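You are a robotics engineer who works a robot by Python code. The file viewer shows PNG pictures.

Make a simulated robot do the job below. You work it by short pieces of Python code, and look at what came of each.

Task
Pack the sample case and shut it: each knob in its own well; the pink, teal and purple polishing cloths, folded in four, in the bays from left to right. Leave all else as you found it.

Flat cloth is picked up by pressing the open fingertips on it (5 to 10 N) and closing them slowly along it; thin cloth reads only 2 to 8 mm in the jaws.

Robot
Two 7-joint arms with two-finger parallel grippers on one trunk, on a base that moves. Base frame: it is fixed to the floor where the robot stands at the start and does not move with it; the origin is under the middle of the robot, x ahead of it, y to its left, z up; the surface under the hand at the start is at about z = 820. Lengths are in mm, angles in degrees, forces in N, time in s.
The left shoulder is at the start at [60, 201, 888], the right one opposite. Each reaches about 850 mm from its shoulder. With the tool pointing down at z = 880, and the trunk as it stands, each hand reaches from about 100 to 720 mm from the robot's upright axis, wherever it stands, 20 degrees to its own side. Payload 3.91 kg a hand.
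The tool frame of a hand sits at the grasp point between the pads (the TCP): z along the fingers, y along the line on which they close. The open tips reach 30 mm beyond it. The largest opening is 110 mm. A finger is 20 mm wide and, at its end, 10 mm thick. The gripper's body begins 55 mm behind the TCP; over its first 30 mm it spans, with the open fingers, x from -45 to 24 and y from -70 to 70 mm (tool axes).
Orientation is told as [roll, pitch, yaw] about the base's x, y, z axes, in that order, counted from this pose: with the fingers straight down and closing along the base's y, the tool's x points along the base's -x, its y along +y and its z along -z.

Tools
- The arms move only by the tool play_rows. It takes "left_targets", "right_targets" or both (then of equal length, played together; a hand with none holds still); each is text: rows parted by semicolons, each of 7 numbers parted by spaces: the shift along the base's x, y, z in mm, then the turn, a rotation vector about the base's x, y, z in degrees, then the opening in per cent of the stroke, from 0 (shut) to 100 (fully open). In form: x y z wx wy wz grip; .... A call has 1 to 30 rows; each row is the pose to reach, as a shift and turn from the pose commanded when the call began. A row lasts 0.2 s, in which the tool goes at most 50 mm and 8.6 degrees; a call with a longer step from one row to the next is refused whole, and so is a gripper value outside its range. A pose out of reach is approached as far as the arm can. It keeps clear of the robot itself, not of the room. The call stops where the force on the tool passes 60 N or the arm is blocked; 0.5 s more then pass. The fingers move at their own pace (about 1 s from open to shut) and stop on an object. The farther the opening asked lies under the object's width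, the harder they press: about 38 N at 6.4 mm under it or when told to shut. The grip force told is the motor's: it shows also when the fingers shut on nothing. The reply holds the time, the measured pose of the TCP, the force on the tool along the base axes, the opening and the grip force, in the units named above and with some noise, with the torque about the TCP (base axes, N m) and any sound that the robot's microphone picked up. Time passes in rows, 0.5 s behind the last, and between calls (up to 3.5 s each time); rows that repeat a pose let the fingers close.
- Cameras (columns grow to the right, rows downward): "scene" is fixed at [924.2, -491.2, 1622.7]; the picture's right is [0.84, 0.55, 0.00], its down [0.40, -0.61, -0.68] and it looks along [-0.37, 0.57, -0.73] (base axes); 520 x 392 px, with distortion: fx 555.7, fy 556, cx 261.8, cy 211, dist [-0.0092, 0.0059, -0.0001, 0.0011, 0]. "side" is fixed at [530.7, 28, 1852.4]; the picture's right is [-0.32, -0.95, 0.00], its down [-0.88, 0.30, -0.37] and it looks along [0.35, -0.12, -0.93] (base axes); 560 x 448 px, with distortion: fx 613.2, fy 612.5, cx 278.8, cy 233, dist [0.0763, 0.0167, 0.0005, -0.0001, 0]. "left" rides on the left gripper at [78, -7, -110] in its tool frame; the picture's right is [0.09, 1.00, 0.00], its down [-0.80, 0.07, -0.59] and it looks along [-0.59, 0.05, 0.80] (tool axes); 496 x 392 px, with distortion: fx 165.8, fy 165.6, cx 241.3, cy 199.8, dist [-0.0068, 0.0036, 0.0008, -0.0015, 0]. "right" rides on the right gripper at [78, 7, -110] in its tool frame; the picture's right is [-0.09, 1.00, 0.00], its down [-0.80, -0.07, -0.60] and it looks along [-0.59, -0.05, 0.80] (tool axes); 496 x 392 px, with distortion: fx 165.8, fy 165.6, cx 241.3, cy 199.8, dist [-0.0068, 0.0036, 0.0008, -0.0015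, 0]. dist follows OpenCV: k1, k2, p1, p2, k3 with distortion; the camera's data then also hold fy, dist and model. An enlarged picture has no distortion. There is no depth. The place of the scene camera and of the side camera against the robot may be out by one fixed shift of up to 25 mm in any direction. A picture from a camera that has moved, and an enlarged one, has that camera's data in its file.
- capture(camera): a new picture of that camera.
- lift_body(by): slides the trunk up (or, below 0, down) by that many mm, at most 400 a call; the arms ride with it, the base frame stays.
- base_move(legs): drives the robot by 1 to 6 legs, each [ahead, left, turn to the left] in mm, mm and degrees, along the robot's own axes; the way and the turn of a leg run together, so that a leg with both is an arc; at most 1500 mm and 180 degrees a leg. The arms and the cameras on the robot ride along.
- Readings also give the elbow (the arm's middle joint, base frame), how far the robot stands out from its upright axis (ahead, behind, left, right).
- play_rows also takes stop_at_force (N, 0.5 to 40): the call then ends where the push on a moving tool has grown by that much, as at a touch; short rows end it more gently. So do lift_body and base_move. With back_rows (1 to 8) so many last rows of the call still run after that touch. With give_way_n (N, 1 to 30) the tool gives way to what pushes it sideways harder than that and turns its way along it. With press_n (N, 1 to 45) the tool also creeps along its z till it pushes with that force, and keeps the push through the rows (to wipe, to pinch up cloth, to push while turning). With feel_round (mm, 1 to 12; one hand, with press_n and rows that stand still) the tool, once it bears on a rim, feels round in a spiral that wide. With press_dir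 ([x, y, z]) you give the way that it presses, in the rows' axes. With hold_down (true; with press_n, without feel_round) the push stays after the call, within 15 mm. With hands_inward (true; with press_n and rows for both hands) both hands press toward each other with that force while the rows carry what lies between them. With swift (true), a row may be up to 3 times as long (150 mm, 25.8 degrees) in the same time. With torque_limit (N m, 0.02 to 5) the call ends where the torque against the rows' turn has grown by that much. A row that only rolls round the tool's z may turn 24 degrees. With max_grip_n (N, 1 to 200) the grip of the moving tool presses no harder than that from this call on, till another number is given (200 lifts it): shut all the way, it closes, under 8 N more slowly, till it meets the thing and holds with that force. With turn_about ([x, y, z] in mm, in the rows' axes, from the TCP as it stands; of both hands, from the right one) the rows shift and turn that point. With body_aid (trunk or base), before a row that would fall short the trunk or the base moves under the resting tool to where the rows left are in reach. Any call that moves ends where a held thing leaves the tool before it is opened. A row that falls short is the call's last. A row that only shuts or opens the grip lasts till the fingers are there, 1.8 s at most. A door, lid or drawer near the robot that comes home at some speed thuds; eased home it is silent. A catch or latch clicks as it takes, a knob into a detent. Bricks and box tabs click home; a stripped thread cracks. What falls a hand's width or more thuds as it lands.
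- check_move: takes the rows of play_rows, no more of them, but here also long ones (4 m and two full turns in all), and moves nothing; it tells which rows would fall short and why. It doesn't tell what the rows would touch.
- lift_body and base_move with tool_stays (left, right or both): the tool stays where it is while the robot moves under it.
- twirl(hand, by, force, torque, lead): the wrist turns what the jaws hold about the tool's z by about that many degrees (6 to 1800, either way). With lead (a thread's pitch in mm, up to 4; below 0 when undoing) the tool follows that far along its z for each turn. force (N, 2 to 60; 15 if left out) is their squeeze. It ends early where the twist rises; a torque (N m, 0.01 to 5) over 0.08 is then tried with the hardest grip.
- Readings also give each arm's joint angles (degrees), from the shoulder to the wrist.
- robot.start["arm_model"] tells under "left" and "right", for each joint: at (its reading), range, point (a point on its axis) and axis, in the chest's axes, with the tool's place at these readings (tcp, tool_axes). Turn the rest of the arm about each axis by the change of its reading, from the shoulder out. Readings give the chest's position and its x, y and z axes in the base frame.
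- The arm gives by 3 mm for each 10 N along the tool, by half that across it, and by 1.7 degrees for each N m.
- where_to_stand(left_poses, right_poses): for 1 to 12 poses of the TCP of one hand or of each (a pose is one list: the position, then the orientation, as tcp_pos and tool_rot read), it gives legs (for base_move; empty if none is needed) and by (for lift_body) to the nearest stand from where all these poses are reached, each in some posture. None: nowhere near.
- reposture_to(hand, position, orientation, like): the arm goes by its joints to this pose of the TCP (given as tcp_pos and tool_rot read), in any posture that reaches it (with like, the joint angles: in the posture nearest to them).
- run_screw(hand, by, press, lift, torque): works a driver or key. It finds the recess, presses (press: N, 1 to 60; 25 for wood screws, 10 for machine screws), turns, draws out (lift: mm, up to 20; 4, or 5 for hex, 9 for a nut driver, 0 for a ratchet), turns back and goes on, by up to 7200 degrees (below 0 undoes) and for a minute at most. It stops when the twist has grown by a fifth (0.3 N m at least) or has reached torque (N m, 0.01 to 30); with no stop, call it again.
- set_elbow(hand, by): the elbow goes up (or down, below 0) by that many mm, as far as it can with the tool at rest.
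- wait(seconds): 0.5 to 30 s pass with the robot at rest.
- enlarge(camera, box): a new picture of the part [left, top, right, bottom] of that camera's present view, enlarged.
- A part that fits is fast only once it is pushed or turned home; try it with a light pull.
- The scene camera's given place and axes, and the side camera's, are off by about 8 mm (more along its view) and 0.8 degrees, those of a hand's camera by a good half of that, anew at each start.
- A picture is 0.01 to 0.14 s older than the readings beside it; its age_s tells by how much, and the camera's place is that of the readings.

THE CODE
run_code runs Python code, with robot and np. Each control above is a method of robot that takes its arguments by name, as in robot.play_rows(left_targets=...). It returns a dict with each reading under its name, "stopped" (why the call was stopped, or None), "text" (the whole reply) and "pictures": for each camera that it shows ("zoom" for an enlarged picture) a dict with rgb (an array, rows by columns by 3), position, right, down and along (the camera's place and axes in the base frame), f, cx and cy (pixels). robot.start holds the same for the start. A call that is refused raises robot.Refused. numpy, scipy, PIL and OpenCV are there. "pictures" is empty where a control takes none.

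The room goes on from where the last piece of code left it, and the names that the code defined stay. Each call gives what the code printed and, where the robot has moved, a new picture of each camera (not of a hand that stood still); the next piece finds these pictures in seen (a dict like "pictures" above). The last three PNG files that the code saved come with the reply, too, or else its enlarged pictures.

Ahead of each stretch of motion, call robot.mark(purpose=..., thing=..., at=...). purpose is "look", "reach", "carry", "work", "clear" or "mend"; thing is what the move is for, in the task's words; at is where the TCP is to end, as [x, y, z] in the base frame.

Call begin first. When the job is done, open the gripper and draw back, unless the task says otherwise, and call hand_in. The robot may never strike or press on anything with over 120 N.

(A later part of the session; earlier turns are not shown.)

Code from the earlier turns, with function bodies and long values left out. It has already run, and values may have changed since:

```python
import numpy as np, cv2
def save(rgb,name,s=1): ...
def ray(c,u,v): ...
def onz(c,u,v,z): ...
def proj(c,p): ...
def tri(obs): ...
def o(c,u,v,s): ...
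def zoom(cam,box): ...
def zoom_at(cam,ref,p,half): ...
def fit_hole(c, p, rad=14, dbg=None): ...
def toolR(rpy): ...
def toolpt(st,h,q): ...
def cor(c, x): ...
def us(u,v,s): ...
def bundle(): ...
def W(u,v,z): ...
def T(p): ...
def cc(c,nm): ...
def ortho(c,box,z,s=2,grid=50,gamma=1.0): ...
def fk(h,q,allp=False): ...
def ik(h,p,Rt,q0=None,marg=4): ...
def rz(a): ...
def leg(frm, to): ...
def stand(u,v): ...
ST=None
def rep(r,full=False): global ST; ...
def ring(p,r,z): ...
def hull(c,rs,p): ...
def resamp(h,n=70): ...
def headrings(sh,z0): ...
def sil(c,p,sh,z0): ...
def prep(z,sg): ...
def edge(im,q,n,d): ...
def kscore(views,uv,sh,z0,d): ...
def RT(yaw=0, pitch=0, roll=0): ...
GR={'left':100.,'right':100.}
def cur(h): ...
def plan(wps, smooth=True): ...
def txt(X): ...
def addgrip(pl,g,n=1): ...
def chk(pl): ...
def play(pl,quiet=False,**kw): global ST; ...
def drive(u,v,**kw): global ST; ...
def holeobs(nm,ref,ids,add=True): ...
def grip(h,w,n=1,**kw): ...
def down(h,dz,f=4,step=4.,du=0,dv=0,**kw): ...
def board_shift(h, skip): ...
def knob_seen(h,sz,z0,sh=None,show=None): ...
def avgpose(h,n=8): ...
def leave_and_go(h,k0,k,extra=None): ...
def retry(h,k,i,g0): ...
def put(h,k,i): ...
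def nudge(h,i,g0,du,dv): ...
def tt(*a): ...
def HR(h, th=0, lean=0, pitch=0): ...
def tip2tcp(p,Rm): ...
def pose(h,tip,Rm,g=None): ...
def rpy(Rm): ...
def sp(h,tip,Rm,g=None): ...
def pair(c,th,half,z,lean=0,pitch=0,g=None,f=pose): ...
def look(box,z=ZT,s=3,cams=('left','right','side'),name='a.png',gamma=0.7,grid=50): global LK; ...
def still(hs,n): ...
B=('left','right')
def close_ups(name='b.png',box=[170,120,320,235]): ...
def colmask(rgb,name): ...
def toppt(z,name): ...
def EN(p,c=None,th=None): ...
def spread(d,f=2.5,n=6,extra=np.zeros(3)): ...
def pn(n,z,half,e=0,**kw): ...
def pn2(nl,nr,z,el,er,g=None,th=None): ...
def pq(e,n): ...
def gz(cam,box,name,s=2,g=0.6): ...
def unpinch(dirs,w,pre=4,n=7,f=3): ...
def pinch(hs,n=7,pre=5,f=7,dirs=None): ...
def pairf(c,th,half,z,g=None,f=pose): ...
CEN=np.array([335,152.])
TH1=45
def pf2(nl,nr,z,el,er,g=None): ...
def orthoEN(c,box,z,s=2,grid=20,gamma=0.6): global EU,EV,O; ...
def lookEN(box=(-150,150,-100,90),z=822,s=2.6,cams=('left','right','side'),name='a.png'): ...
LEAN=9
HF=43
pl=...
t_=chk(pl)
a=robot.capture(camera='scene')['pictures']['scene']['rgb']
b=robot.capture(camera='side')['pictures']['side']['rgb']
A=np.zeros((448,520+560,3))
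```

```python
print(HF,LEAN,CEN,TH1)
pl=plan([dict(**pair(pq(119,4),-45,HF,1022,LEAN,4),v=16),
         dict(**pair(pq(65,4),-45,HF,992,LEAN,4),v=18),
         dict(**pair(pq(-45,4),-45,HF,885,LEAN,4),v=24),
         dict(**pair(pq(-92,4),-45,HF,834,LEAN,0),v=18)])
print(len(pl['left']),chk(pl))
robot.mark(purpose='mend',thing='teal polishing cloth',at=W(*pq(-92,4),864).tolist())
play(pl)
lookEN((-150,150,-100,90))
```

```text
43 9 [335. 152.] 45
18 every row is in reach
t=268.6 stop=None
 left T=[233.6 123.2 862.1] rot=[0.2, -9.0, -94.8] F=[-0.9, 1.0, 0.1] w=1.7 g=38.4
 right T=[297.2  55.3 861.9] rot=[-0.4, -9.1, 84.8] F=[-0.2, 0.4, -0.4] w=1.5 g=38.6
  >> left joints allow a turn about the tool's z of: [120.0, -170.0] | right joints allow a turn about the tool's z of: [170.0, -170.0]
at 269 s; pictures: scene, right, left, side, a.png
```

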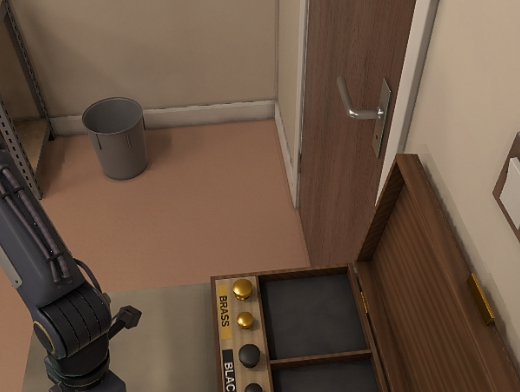

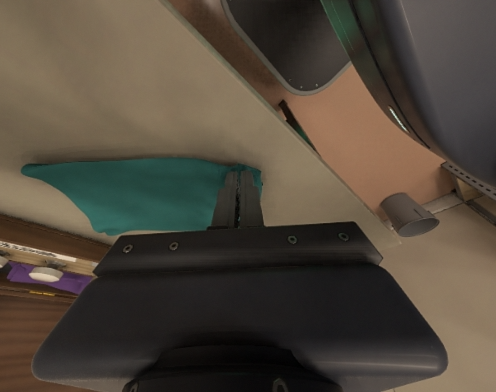

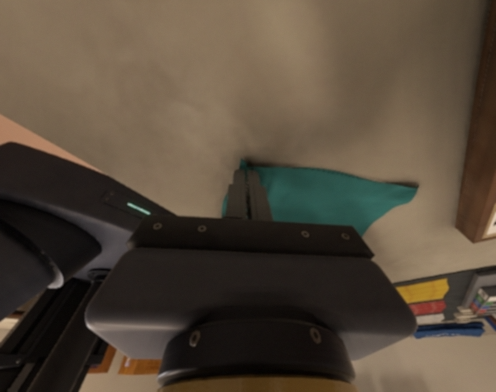

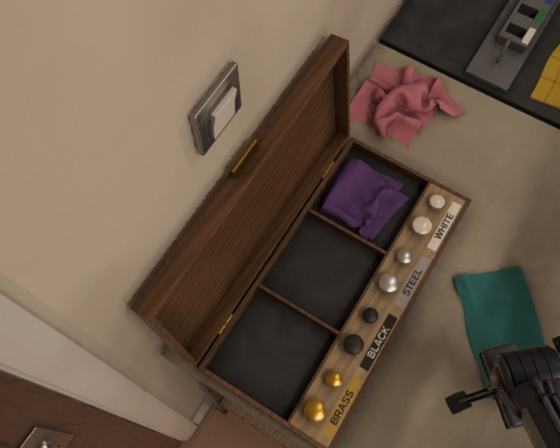

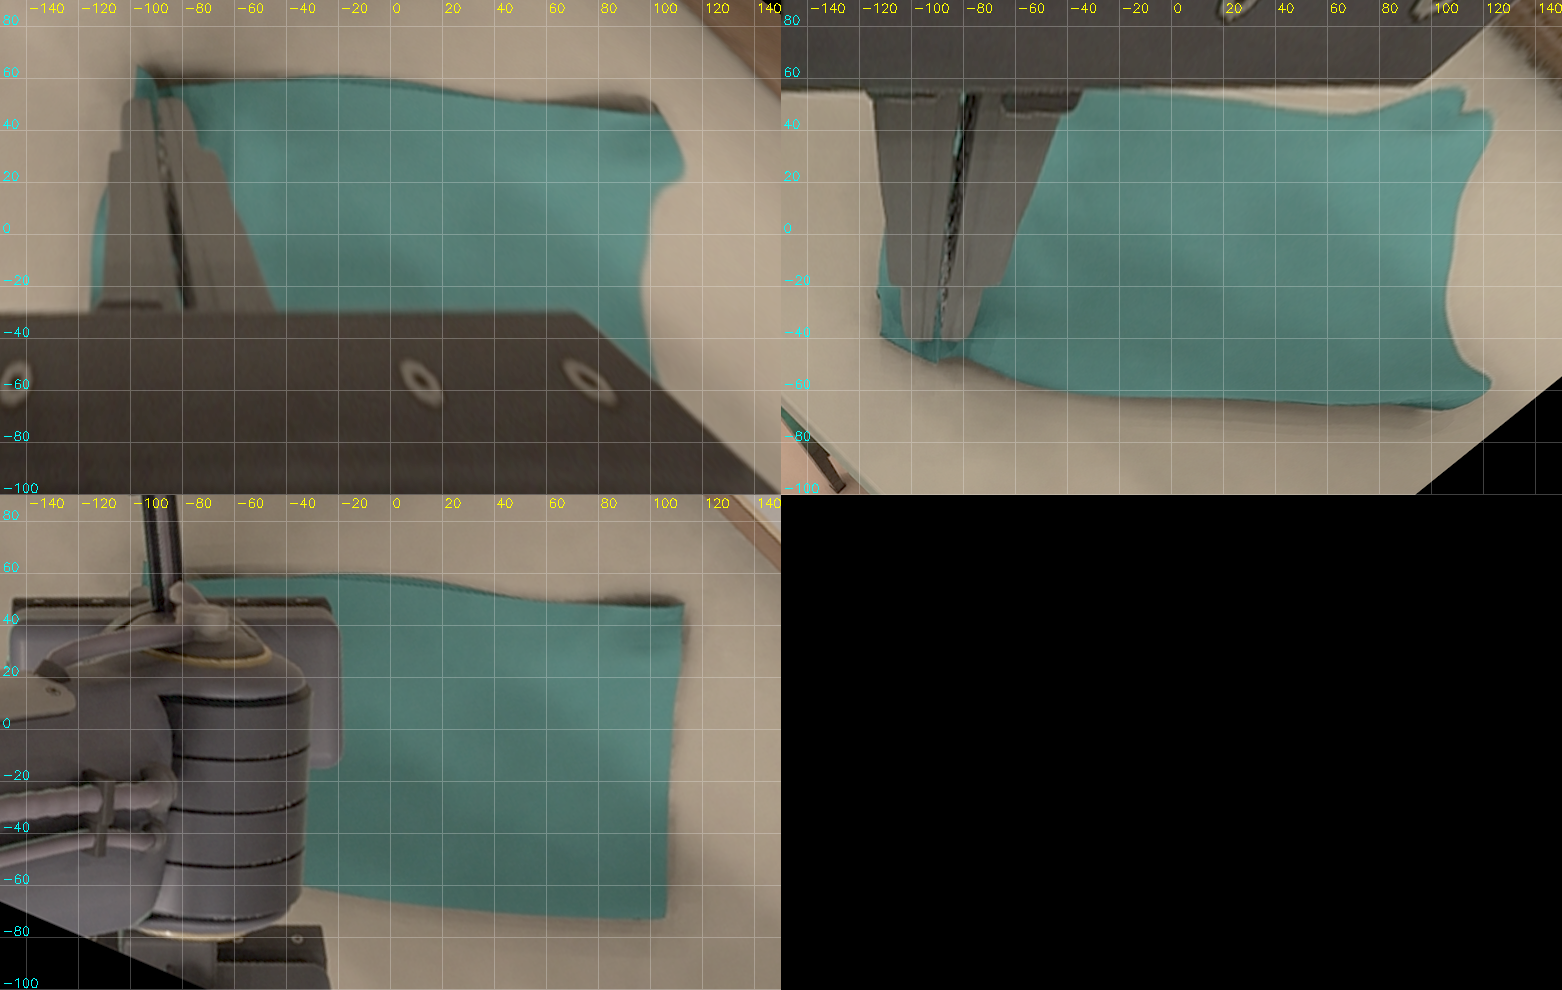

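```python
z1=gz('side',[440,255,540,335],'a.png',2,0.6)
z2=gz('left',[340,160,430,231],'b.png',2,0.6)
z3=gz('right',[10,145,135,244],'c.png',2,0.6)
```

```text
at 269 s; pictures: a.png, b.png, c.png
```

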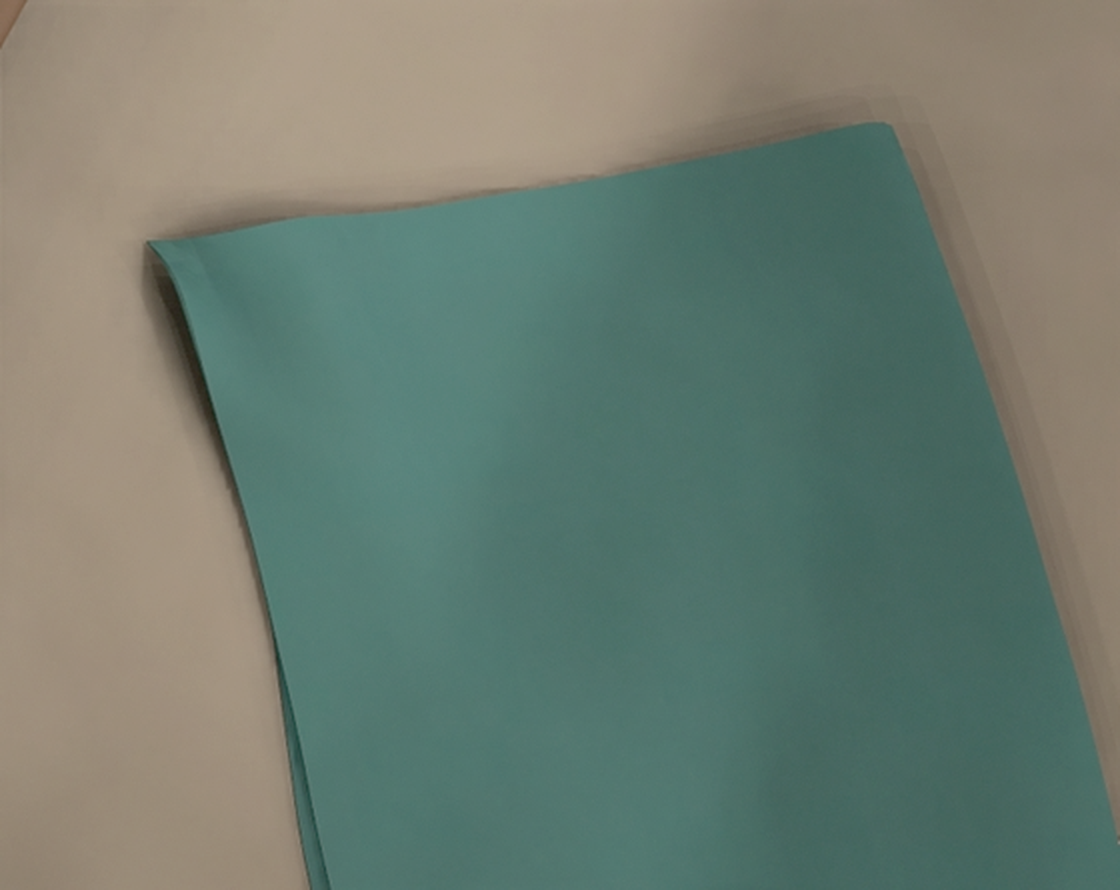

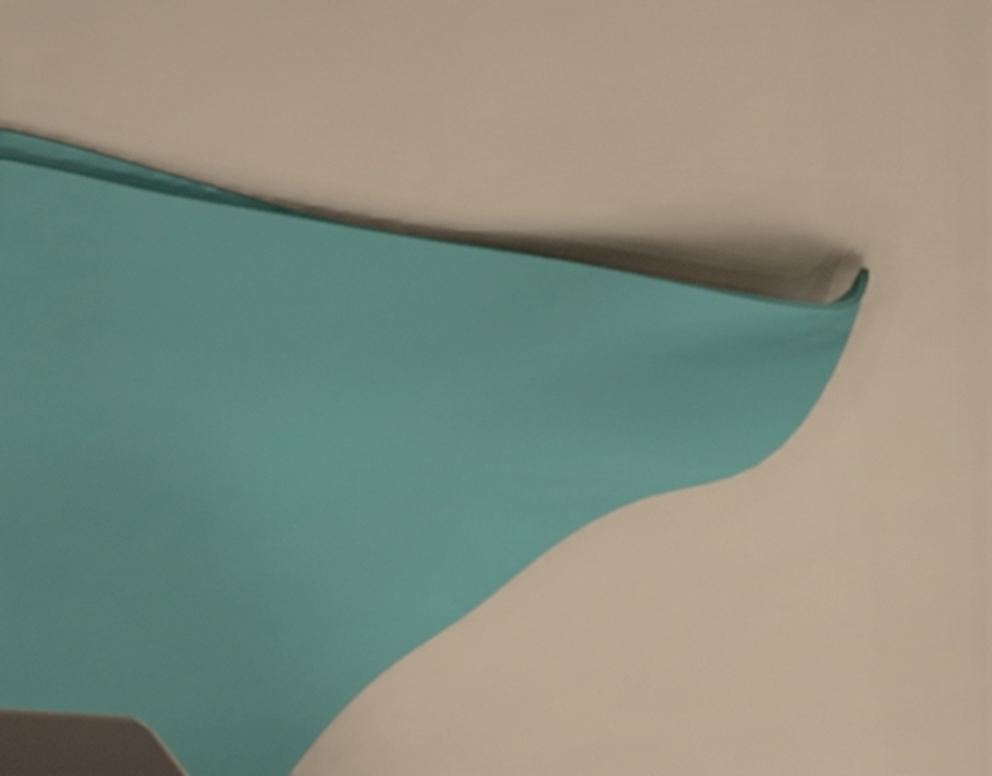

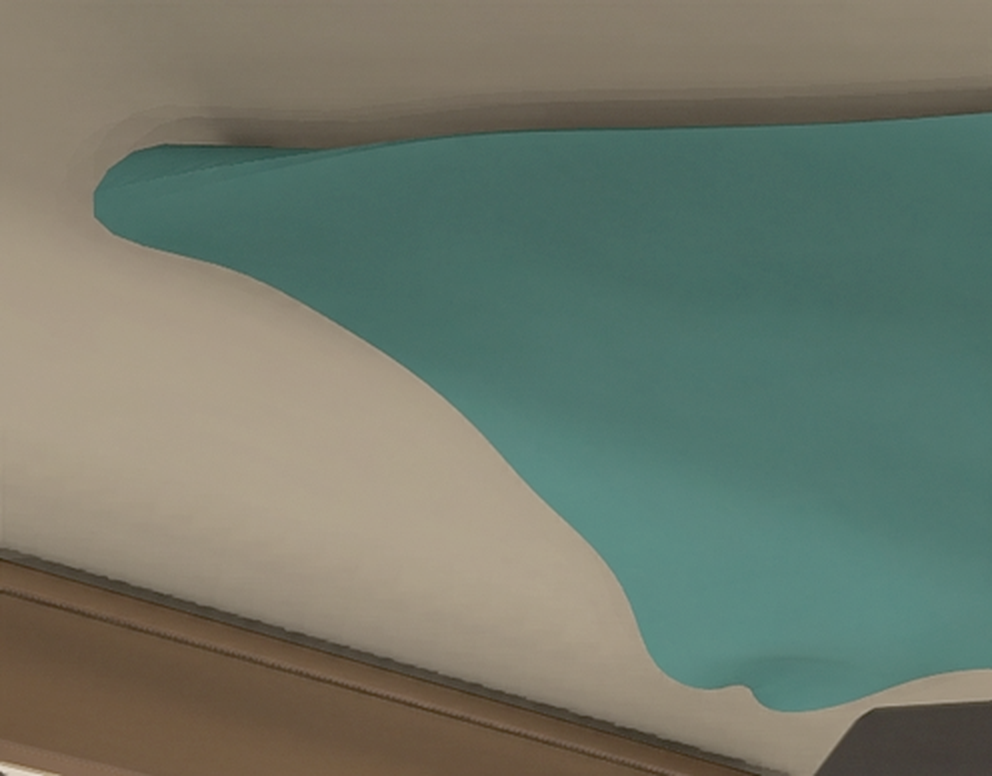

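```python
robot.mark(purpose='clear',thing='teal polishing cloth',at=W(*pq(-108,-39),850).tolist())
down('right',6,f=2.5,step=3,quiet=True)
unpinch({'right':(-.707,-.707)},34,pre=2,n=6,f=3)
robot.mark(purpose='reach',thing='teal polishing cloth',at=W(*pq(76,-16),895).tolist())
pR=EN(np.array(ST['right_tcp_pos'])); print(pR)
pl=plan([dict(left=pose('left',(*pq(-92,47),835),HR('left',-45,9,0),26),right=pose('right',(*pq(pR[0],-39),836),HR('right',-45,9,0),36),n=3),
         dict(left=pose('left',(*pq(-92,47),865),HR('left',-45,9,0),30),right=pose('right',(*pq(pR[0],-39),865),HR('right',-45,9,0),36),v=16),
         dict(**pair(pq(-40,0),-45,42,885,10,0,38),v=32),
         dict(**pair(pq(50,-14),-45,41,880,11,0,38),v=36),
         dict(**pair(pq(76,-16),-45,40,860,11,0,38),v=20)])
print(chk(pl)); play(pl)
lookEN((-150,150,-100,90))
close_ups('b.png',[150,100,330,235])
```

```text
t=269.9 stop=stopped in row 2 (right hand): the force on the tool changed by as much as was asked; the commanded pose now lies on the row's line, as far along as the tool got
 left T=[233.6 123.1 862.1] rot=[0.2, -9.0, -94.8] F=[0.0, -1.4, 0.2] w=1.7 g=38.1
 right T=[299.7  55.7 857.9] rot=[-0.4, -9.1, 84.8] F=[-0.5, 0.1, 0.8] w=1.5 g=37.6
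  >> right joints allow a turn about the tool's z of: [240.0, -220.0] | stopped in row 2 (right hand): the force on the tool changed by as much as was asked; the commanded pose now lies on the row's line, as far along as the tool got
t=272.1 stop=None
 left T=[233.6 123.1 862.1] rot=[0.2, -9.0, -94.8] F=[-0.6, -0.3, 0.6] w=1.7 g=37.6
 right T=[287.5  43.5 853.2] rot=[-0.2, -8.8, 84.8] F=[0.3, 0.3, 1.6] w=34.2 g=0.1
  >> right joints allow a turn about the tool's z of: [230.0, -230.0]
[-110.3  -43.1  853.2]
every row is in reach
t=276.2 stop=None
 left T=[368.9 227.1 889.6] rot=[0.0, -11.1, -95.0] F=[-0.3, -0.9, 0.1] w=37.4 g=0.1
 right T=[432.3 160.7 889.2] rot=[0.1, -11.1, 84.9] F=[0.1, -0.9, -0.3] w=37.4 g=0.1
  >> left joints allow a turn about the tool's z of: [100.0, -300.0] | right joints allow a turn about the tool's z of: [270.0, -190.0]
at 276 s; pictures: scene, right, left, side, a.png, b.png
```

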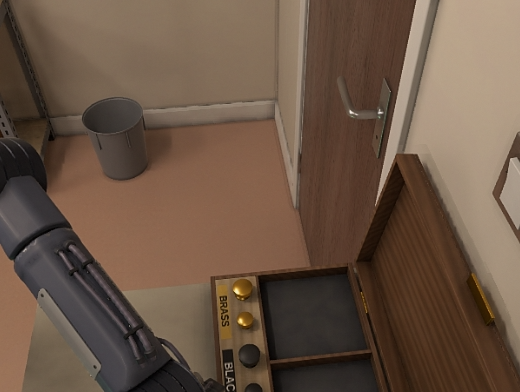

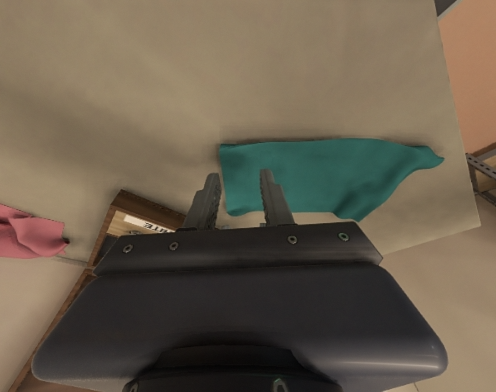

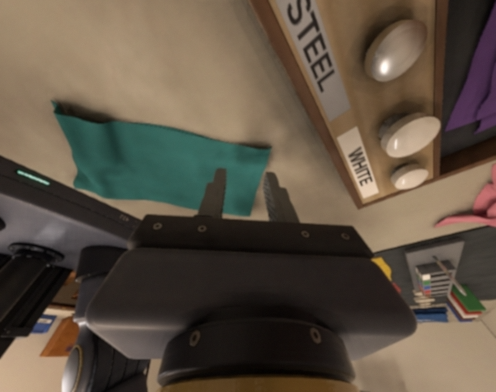

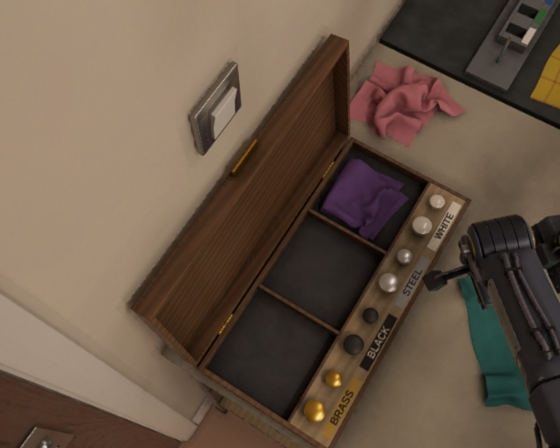

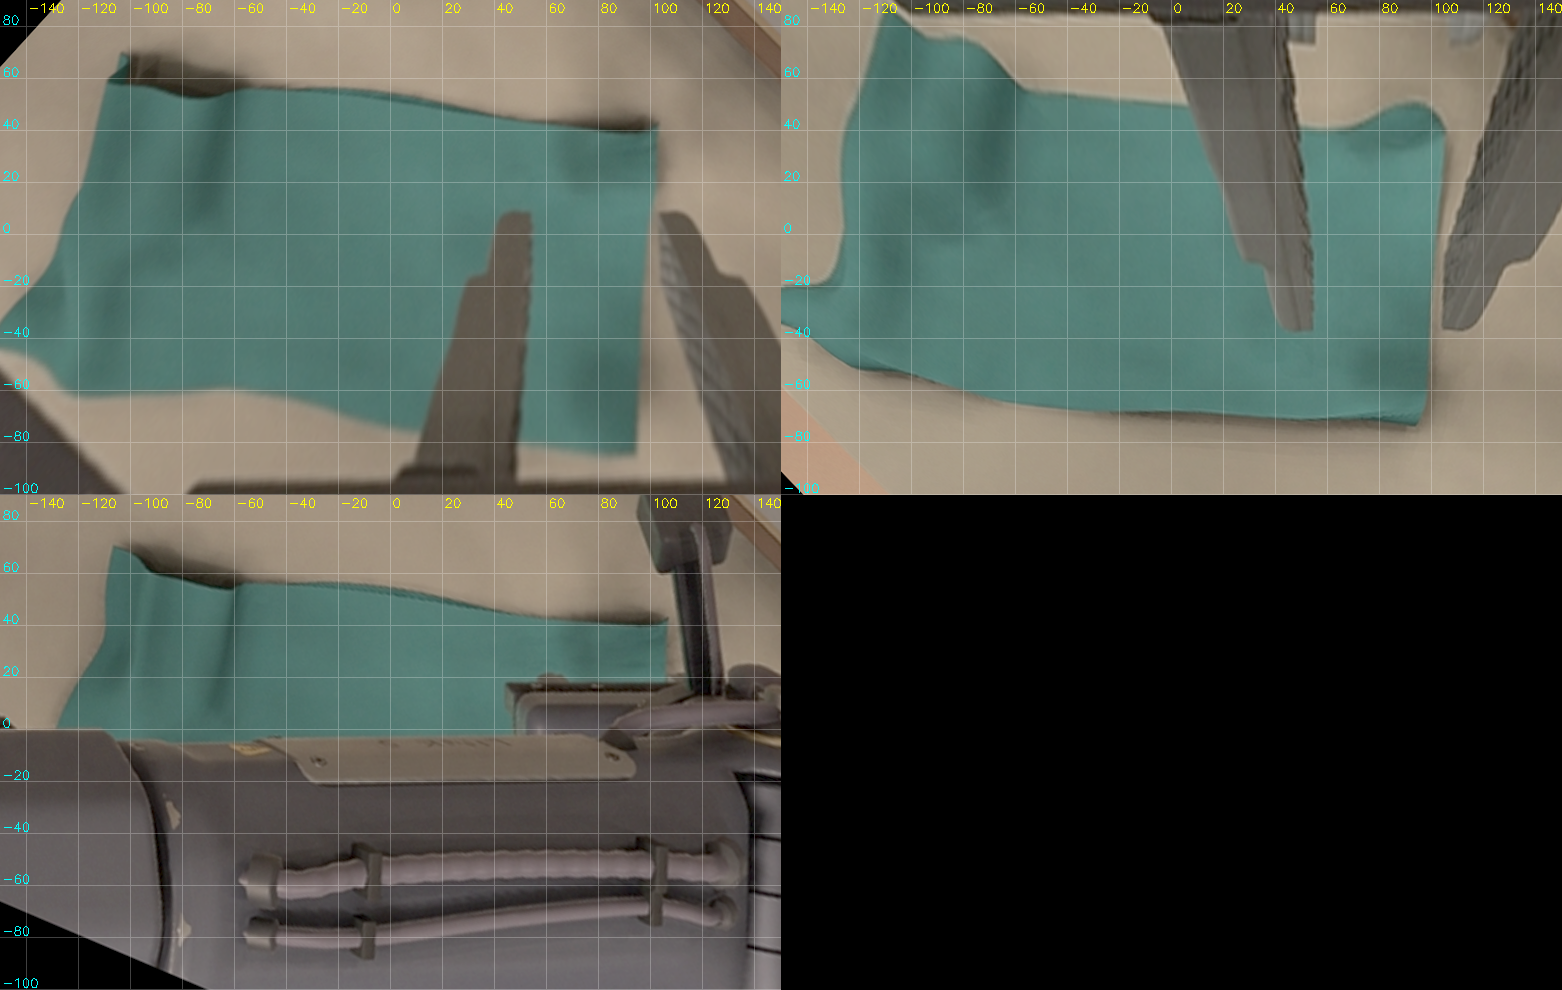

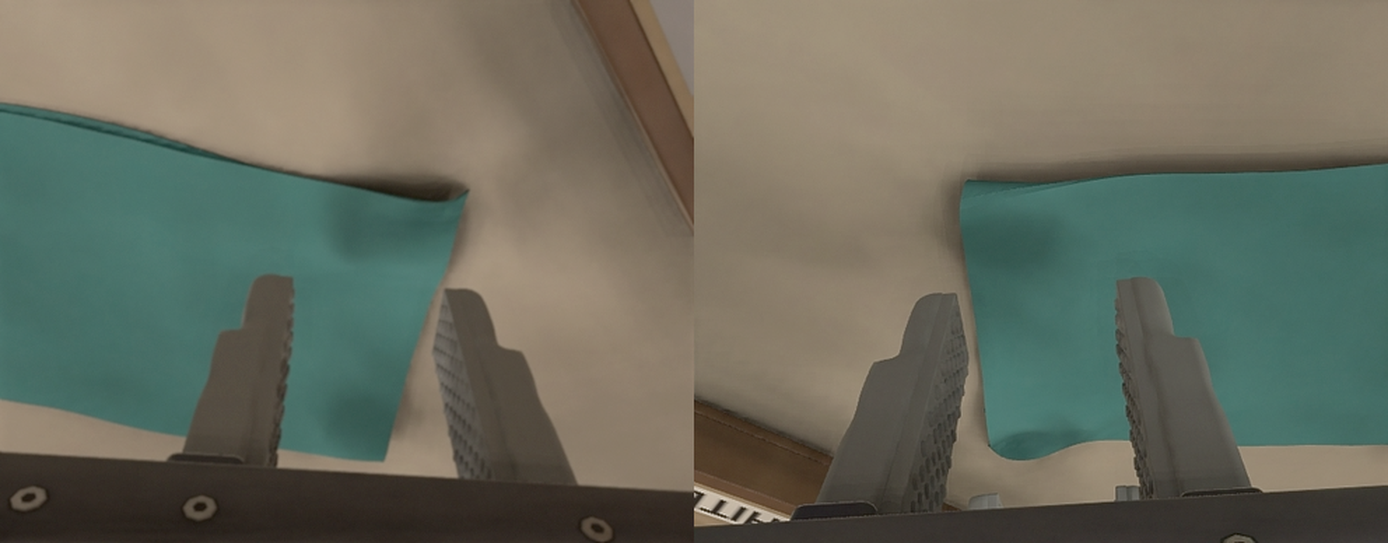

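```python
z2=gz('left',[215,125,285,180],'a.png',2,0.4)
z3=gz('right',[205,180,275,235],'b.png',2,0.5)
z4=gz('left',[40,85,130,156],'c.png',2,0.45)
```

```text
at 276 s; pictures: a.png, b.png, c.png
```

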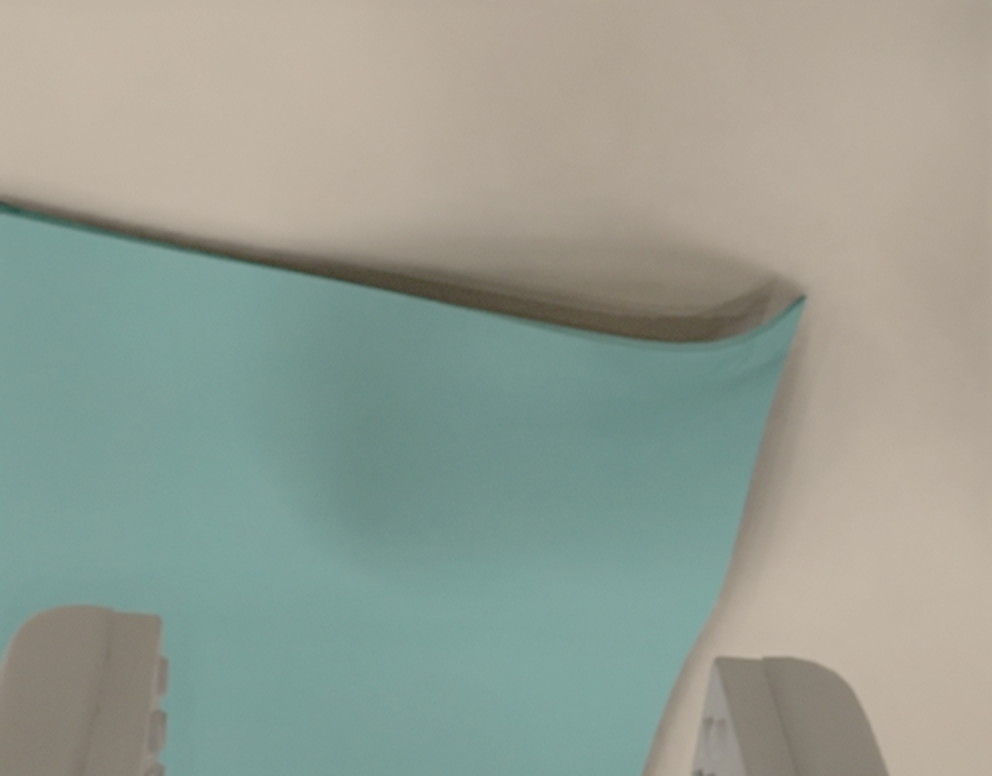

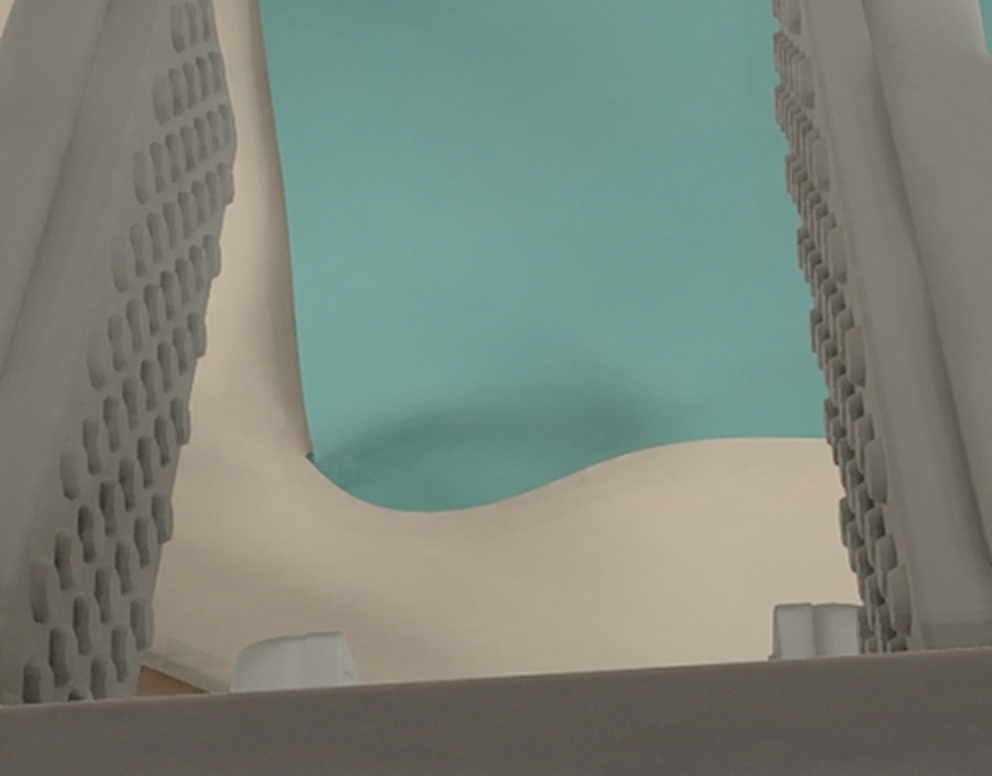

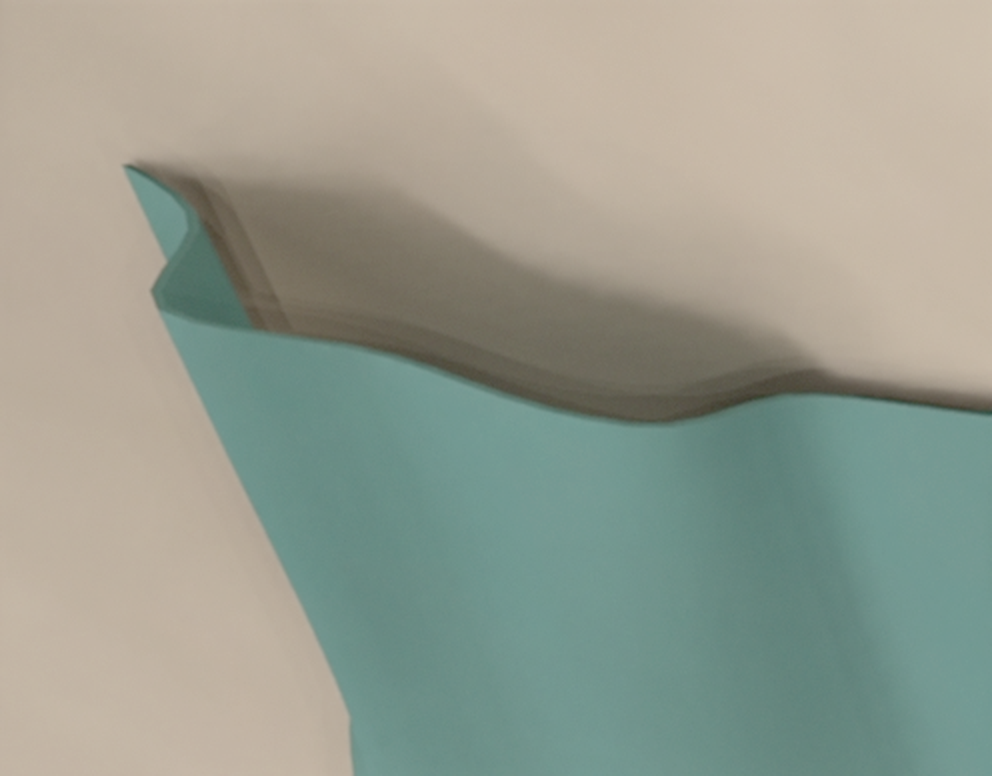

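```python
robot.mark(purpose='reach',thing='teal polishing cloth',at=W(*pq(71,-19),853).tolist())
pl=plan([dict(**pair(pq(71,-19.5),-48,38,842,11,0,38),v=14),dict(**pair(pq(71,-19.5),-48,38,829,11,0,38),v=8)])
print(chk(pl)); play(pl,quiet=True)
pinch(B,n=8,pre=5,f=8)
close_ups('a.png')
```

```text
every row is in reach
  >> left joints allow a turn about the tool's z of: [100.0, -300.0] | right joints allow a turn about the tool's z of: [270.0, -190.0]
  >> left joints allow a turn about the tool's z of: [100.0, -310.0] | right joints allow a turn about the tool's z of: [270.0, -190.0]
  >> left joints allow a turn about the tool's z of: [100.0, -310.0] | right joints allow a turn about the tool's z of: [270.0, -190.0]
t=286.3 stop=None
 left T=[368.6 220.  853.2] rot=[0.5, -10.9, -98.5] F=[0.5, -0.2, 8.4] w=2.0 g=37.5
 right T=[429.4 157.5 853.3] rot=[0.0, -11.2, 81.9] F=[1.2, 1.6, 6.9] w=3.8 g=9.7
at 286 s; pictures: scene, right, left, side, a.png
```

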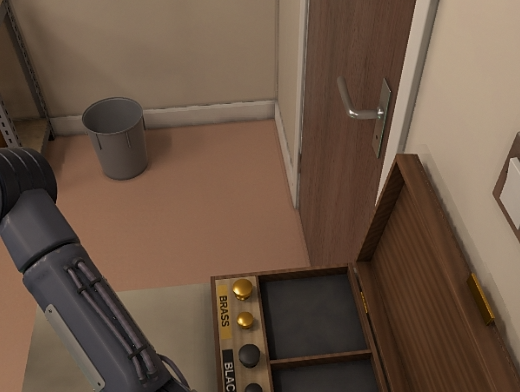

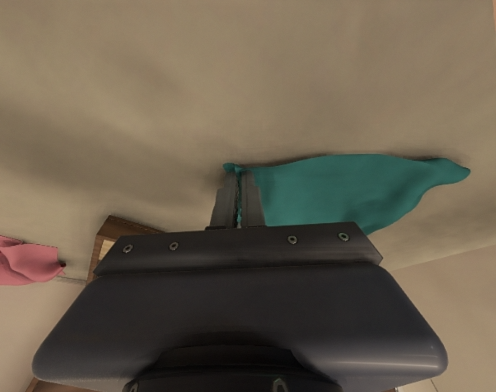

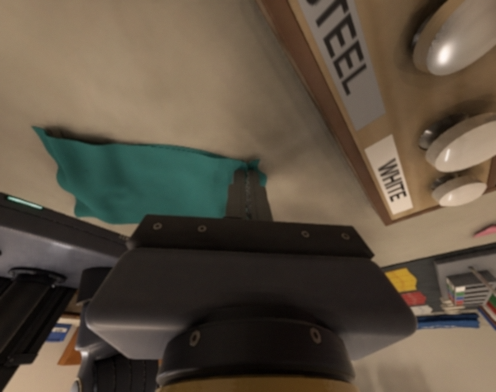

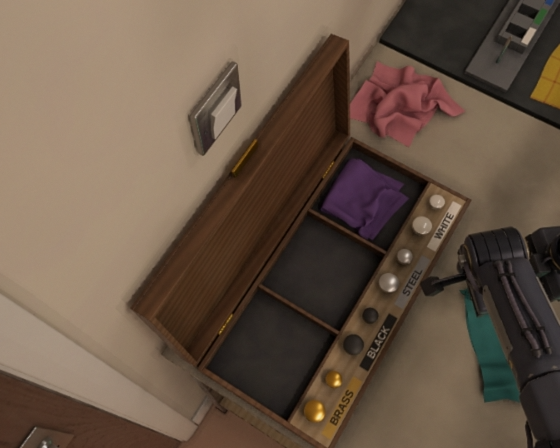

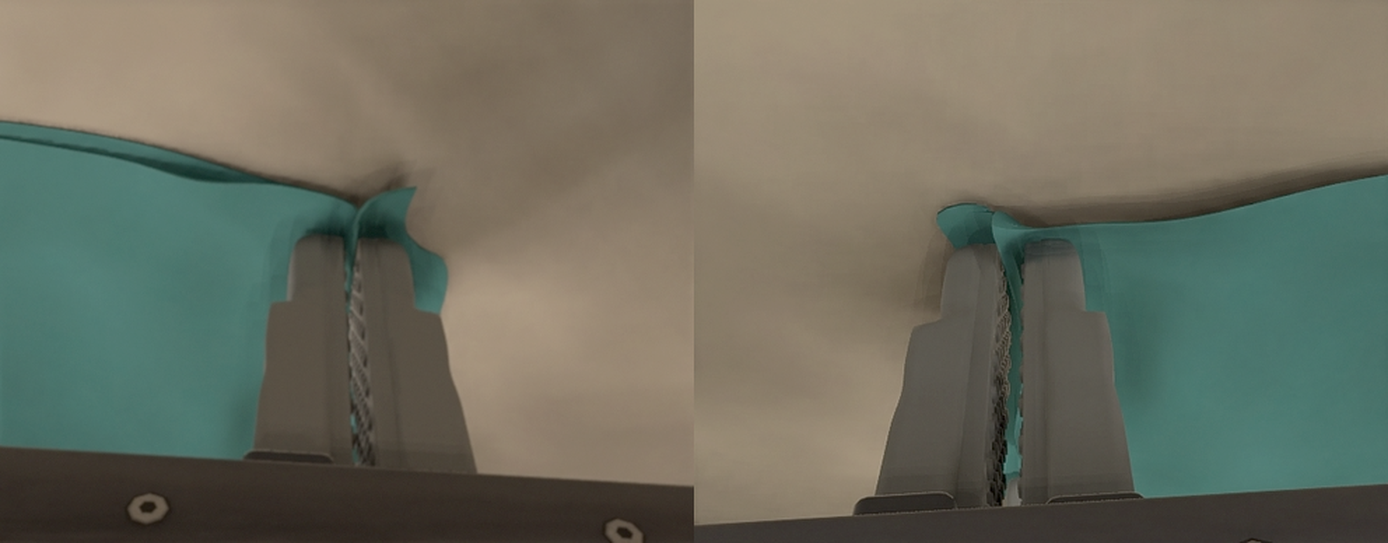

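```python
r=robot.capture(camera='right'); print(r['text']); print(GR)
z2=gz('left',[205,140,285,203],'a.png',2,0.45)
z3=gz('right',[200,140,280,203],'b.png',2,0.45)
```

```text
taken
{'left': 0.0, 'right': 0.0}
at 286 s; pictures: a.png, b.png
```

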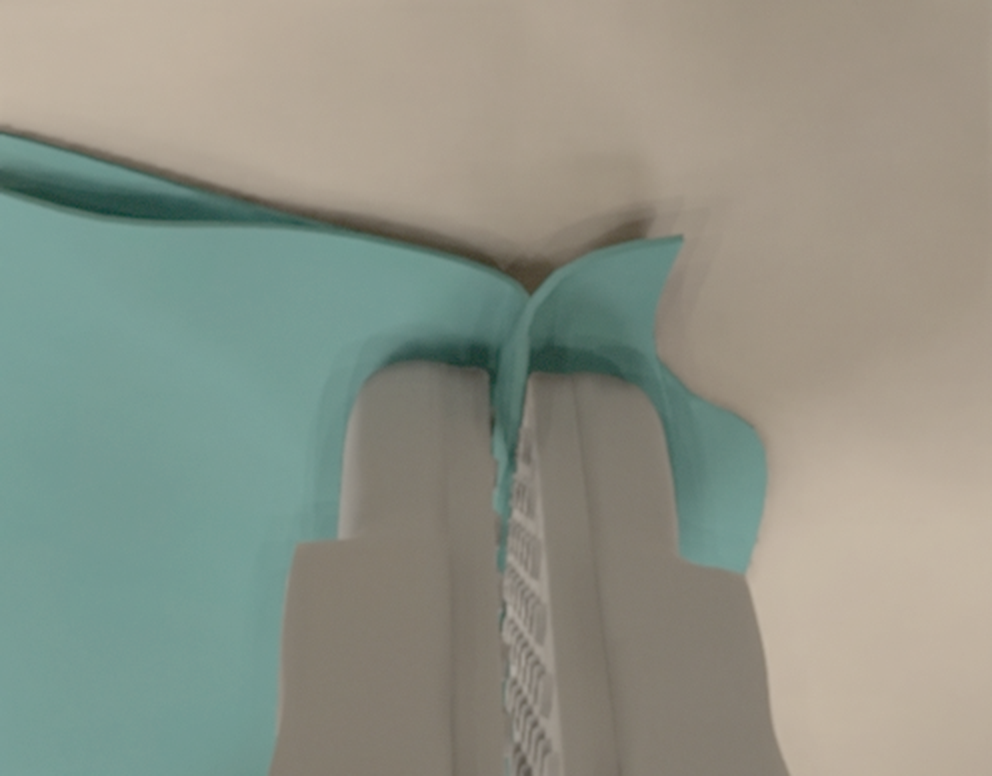

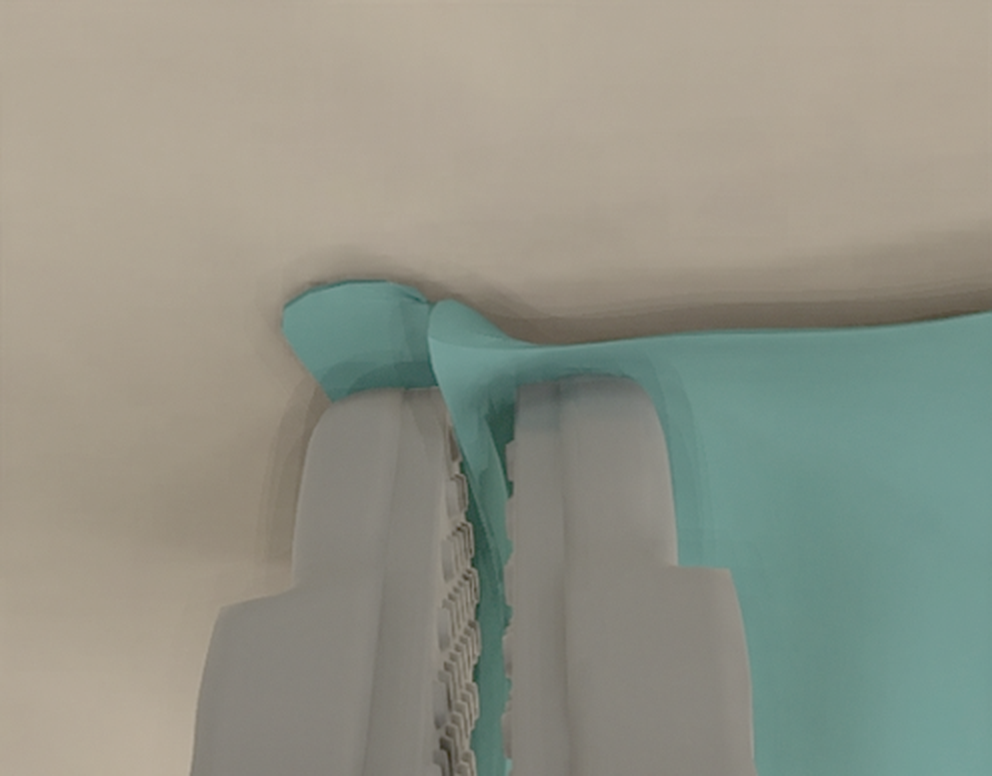

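```python
r=robot.play_rows(right_targets='0 0 0 0 0 0 0'); ST={**ST,**r}; rep(ST); print(r['text'][-400:])
if ST['right_grip_force']>25:
    robot.mark(purpose='carry',thing='teal polishing cloth',at=W(265,470,870).tolist())
    pl=plan([dict(**pair(pq(69,-19.5),-48,38,845,11,0),v=10),dict(**pair(pq(55,-19.5),-48,38,900,11,0),v=22)])
    play(pl)
    close_ups('a.png',[150,100,330,235])
```

```text
t=286.6 stop=None
 left T=[368.6 220.  853.2] rot=[0.5, -10.9, -98.5] F=[0.7, -0.7, 8.3] w=2.0 g=38.1
 right T=[429.4 157.5 853.3] rot=[0.0, -11.2, 81.9] F=[-0.1, 1.1, 6.3] w=3.8 g=9.7
, 24.5, 8.1, 120.7, -32.8, 31.8, -10.4]
right_elbow: [619.1, -712.6, 1284.9]
right joints allow a turn about the tool's z of: [270.0, -190.0]
trunk travel left (down, up): [-441.0, 149.0]
robot x, y, heading: [265.3, -606.8, 39.9]
stands out: [565.0, 287.0, 292.0, 379.0]
chest position: [265.4, -604.5, 996.9]
chest axes: [[0.7655, 0.6434, -0.0016], [-0.6434, 0.7655, 0.0006], [0.0015, 0.0006, 1.0]]
at 287 s; pictures: scene, side
```

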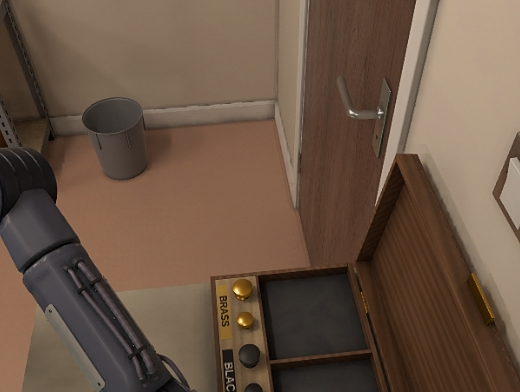

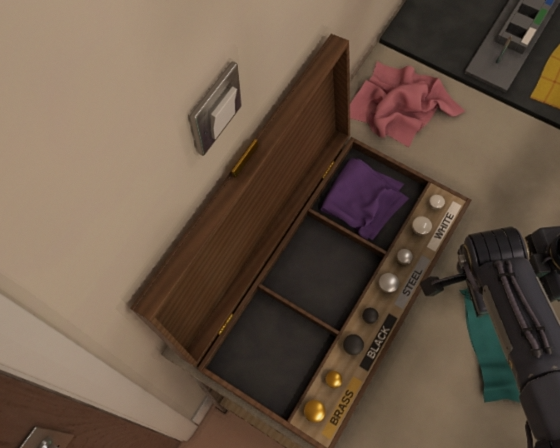

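```python
robot.mark(purpose='mend',thing='teal polishing cloth',at=ST['right_tcp_pos'])
r=robot.play_rows(right_targets='0 0 0 0 0 0 6; 0 0 0 0 0 0 0; 0 0 0 0 0 0 0'); ST={**ST,**r}; rep(ST)
if ST['right_grip_force']>25:
    robot.mark(purpose='carry',thing='teal polishing cloth',at=W(265,470,870).tolist())
    pl=plan([dict(**pair(pq(69,-19.5),-48,38,845,11,0),v=10),dict(**pair(pq(55,-19.5),-48,38,900,11,0),v=22)])
    play(pl)
close_ups('a.png',[150,100,330,235])
```

```text
t=288.2 stop=None
 left T=[368.7 220.1 853.2] rot=[0.5, -10.9, -98.5] F=[1.0, -0.4, 7.0] w=2.0 g=37.5
 right T=[428.9 157.5 853.7] rot=[0.1, -11.2, 81.8] F=[1.3, 0.7, 0.7] w=1.8 g=38.0
t=290.6 stop=None
 left T=[358.5 209.  926.7] rot=[-0.4, -11.1, -97.9] F=[0.5, -1.2, -0.1] w=2.0 g=38.3
 right T=[418.1 144.1 924.7] rot=[0.0, -11.2, 82.1] F=[-0.3, 0.3, 0.5] w=1.8 g=38.4
  >> left joints allow a turn about the tool's z of: [100.0, -300.0] | right joints allow a turn about the tool's z of: [270.0, -190.0]
at 291 s; pictures: scene, right, left, side, a.png
```

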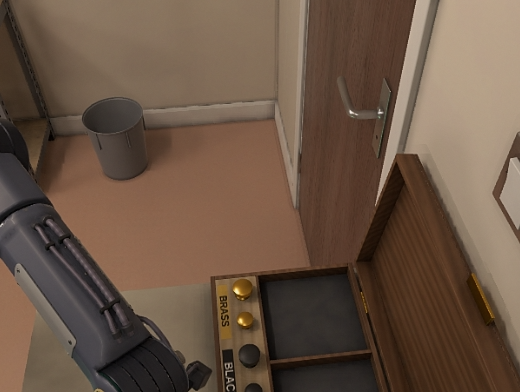

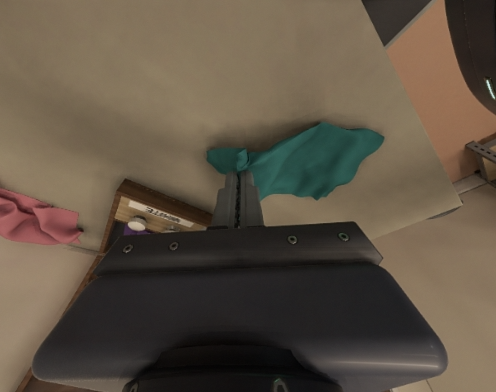

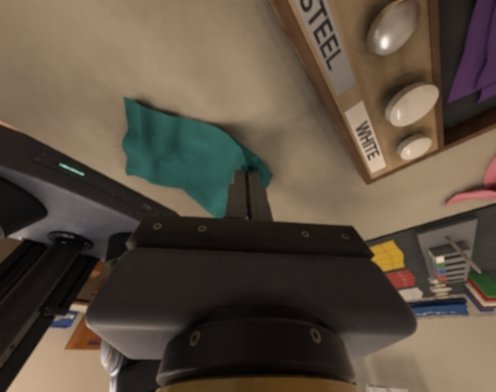

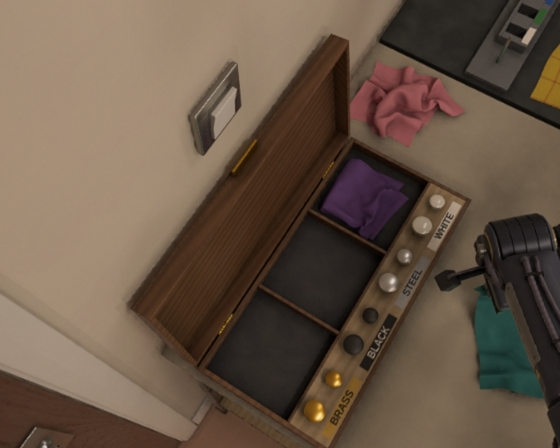

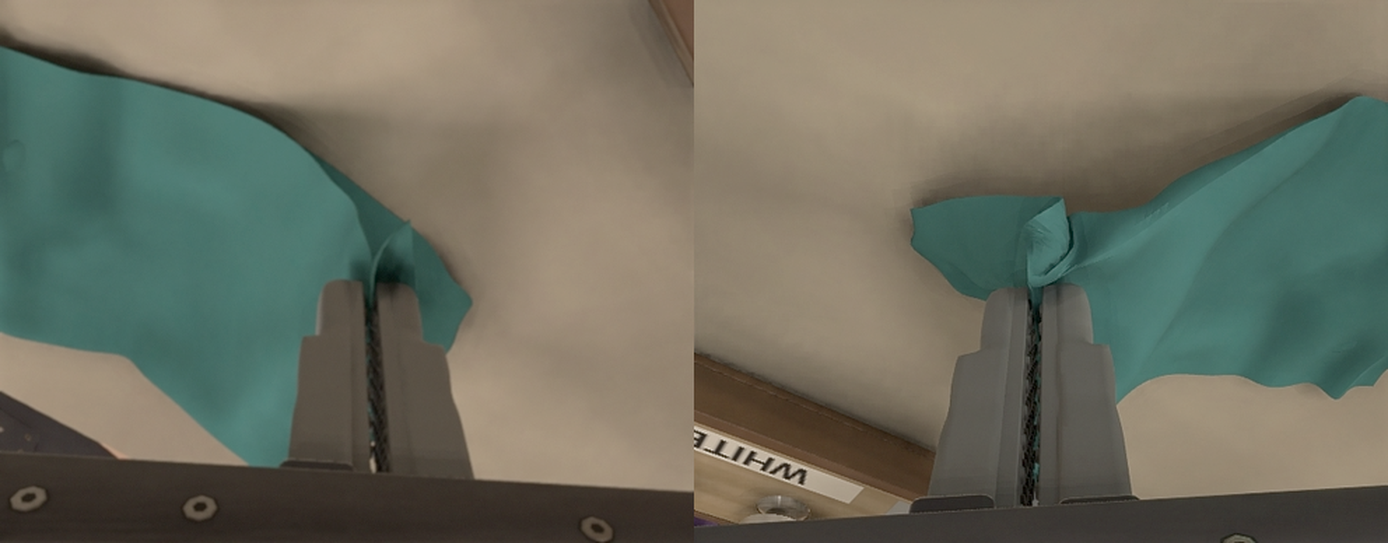

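```python
z2=gz('left',[200,115,300,194],'a.png',2,0.45)
z3=gz('right',[195,120,295,199],'b.png',2,0.45)
lookEN((-150,150,-100,90),name='c.png')
```

```text
at 291 s; pictures: a.png, b.png, c.png
```

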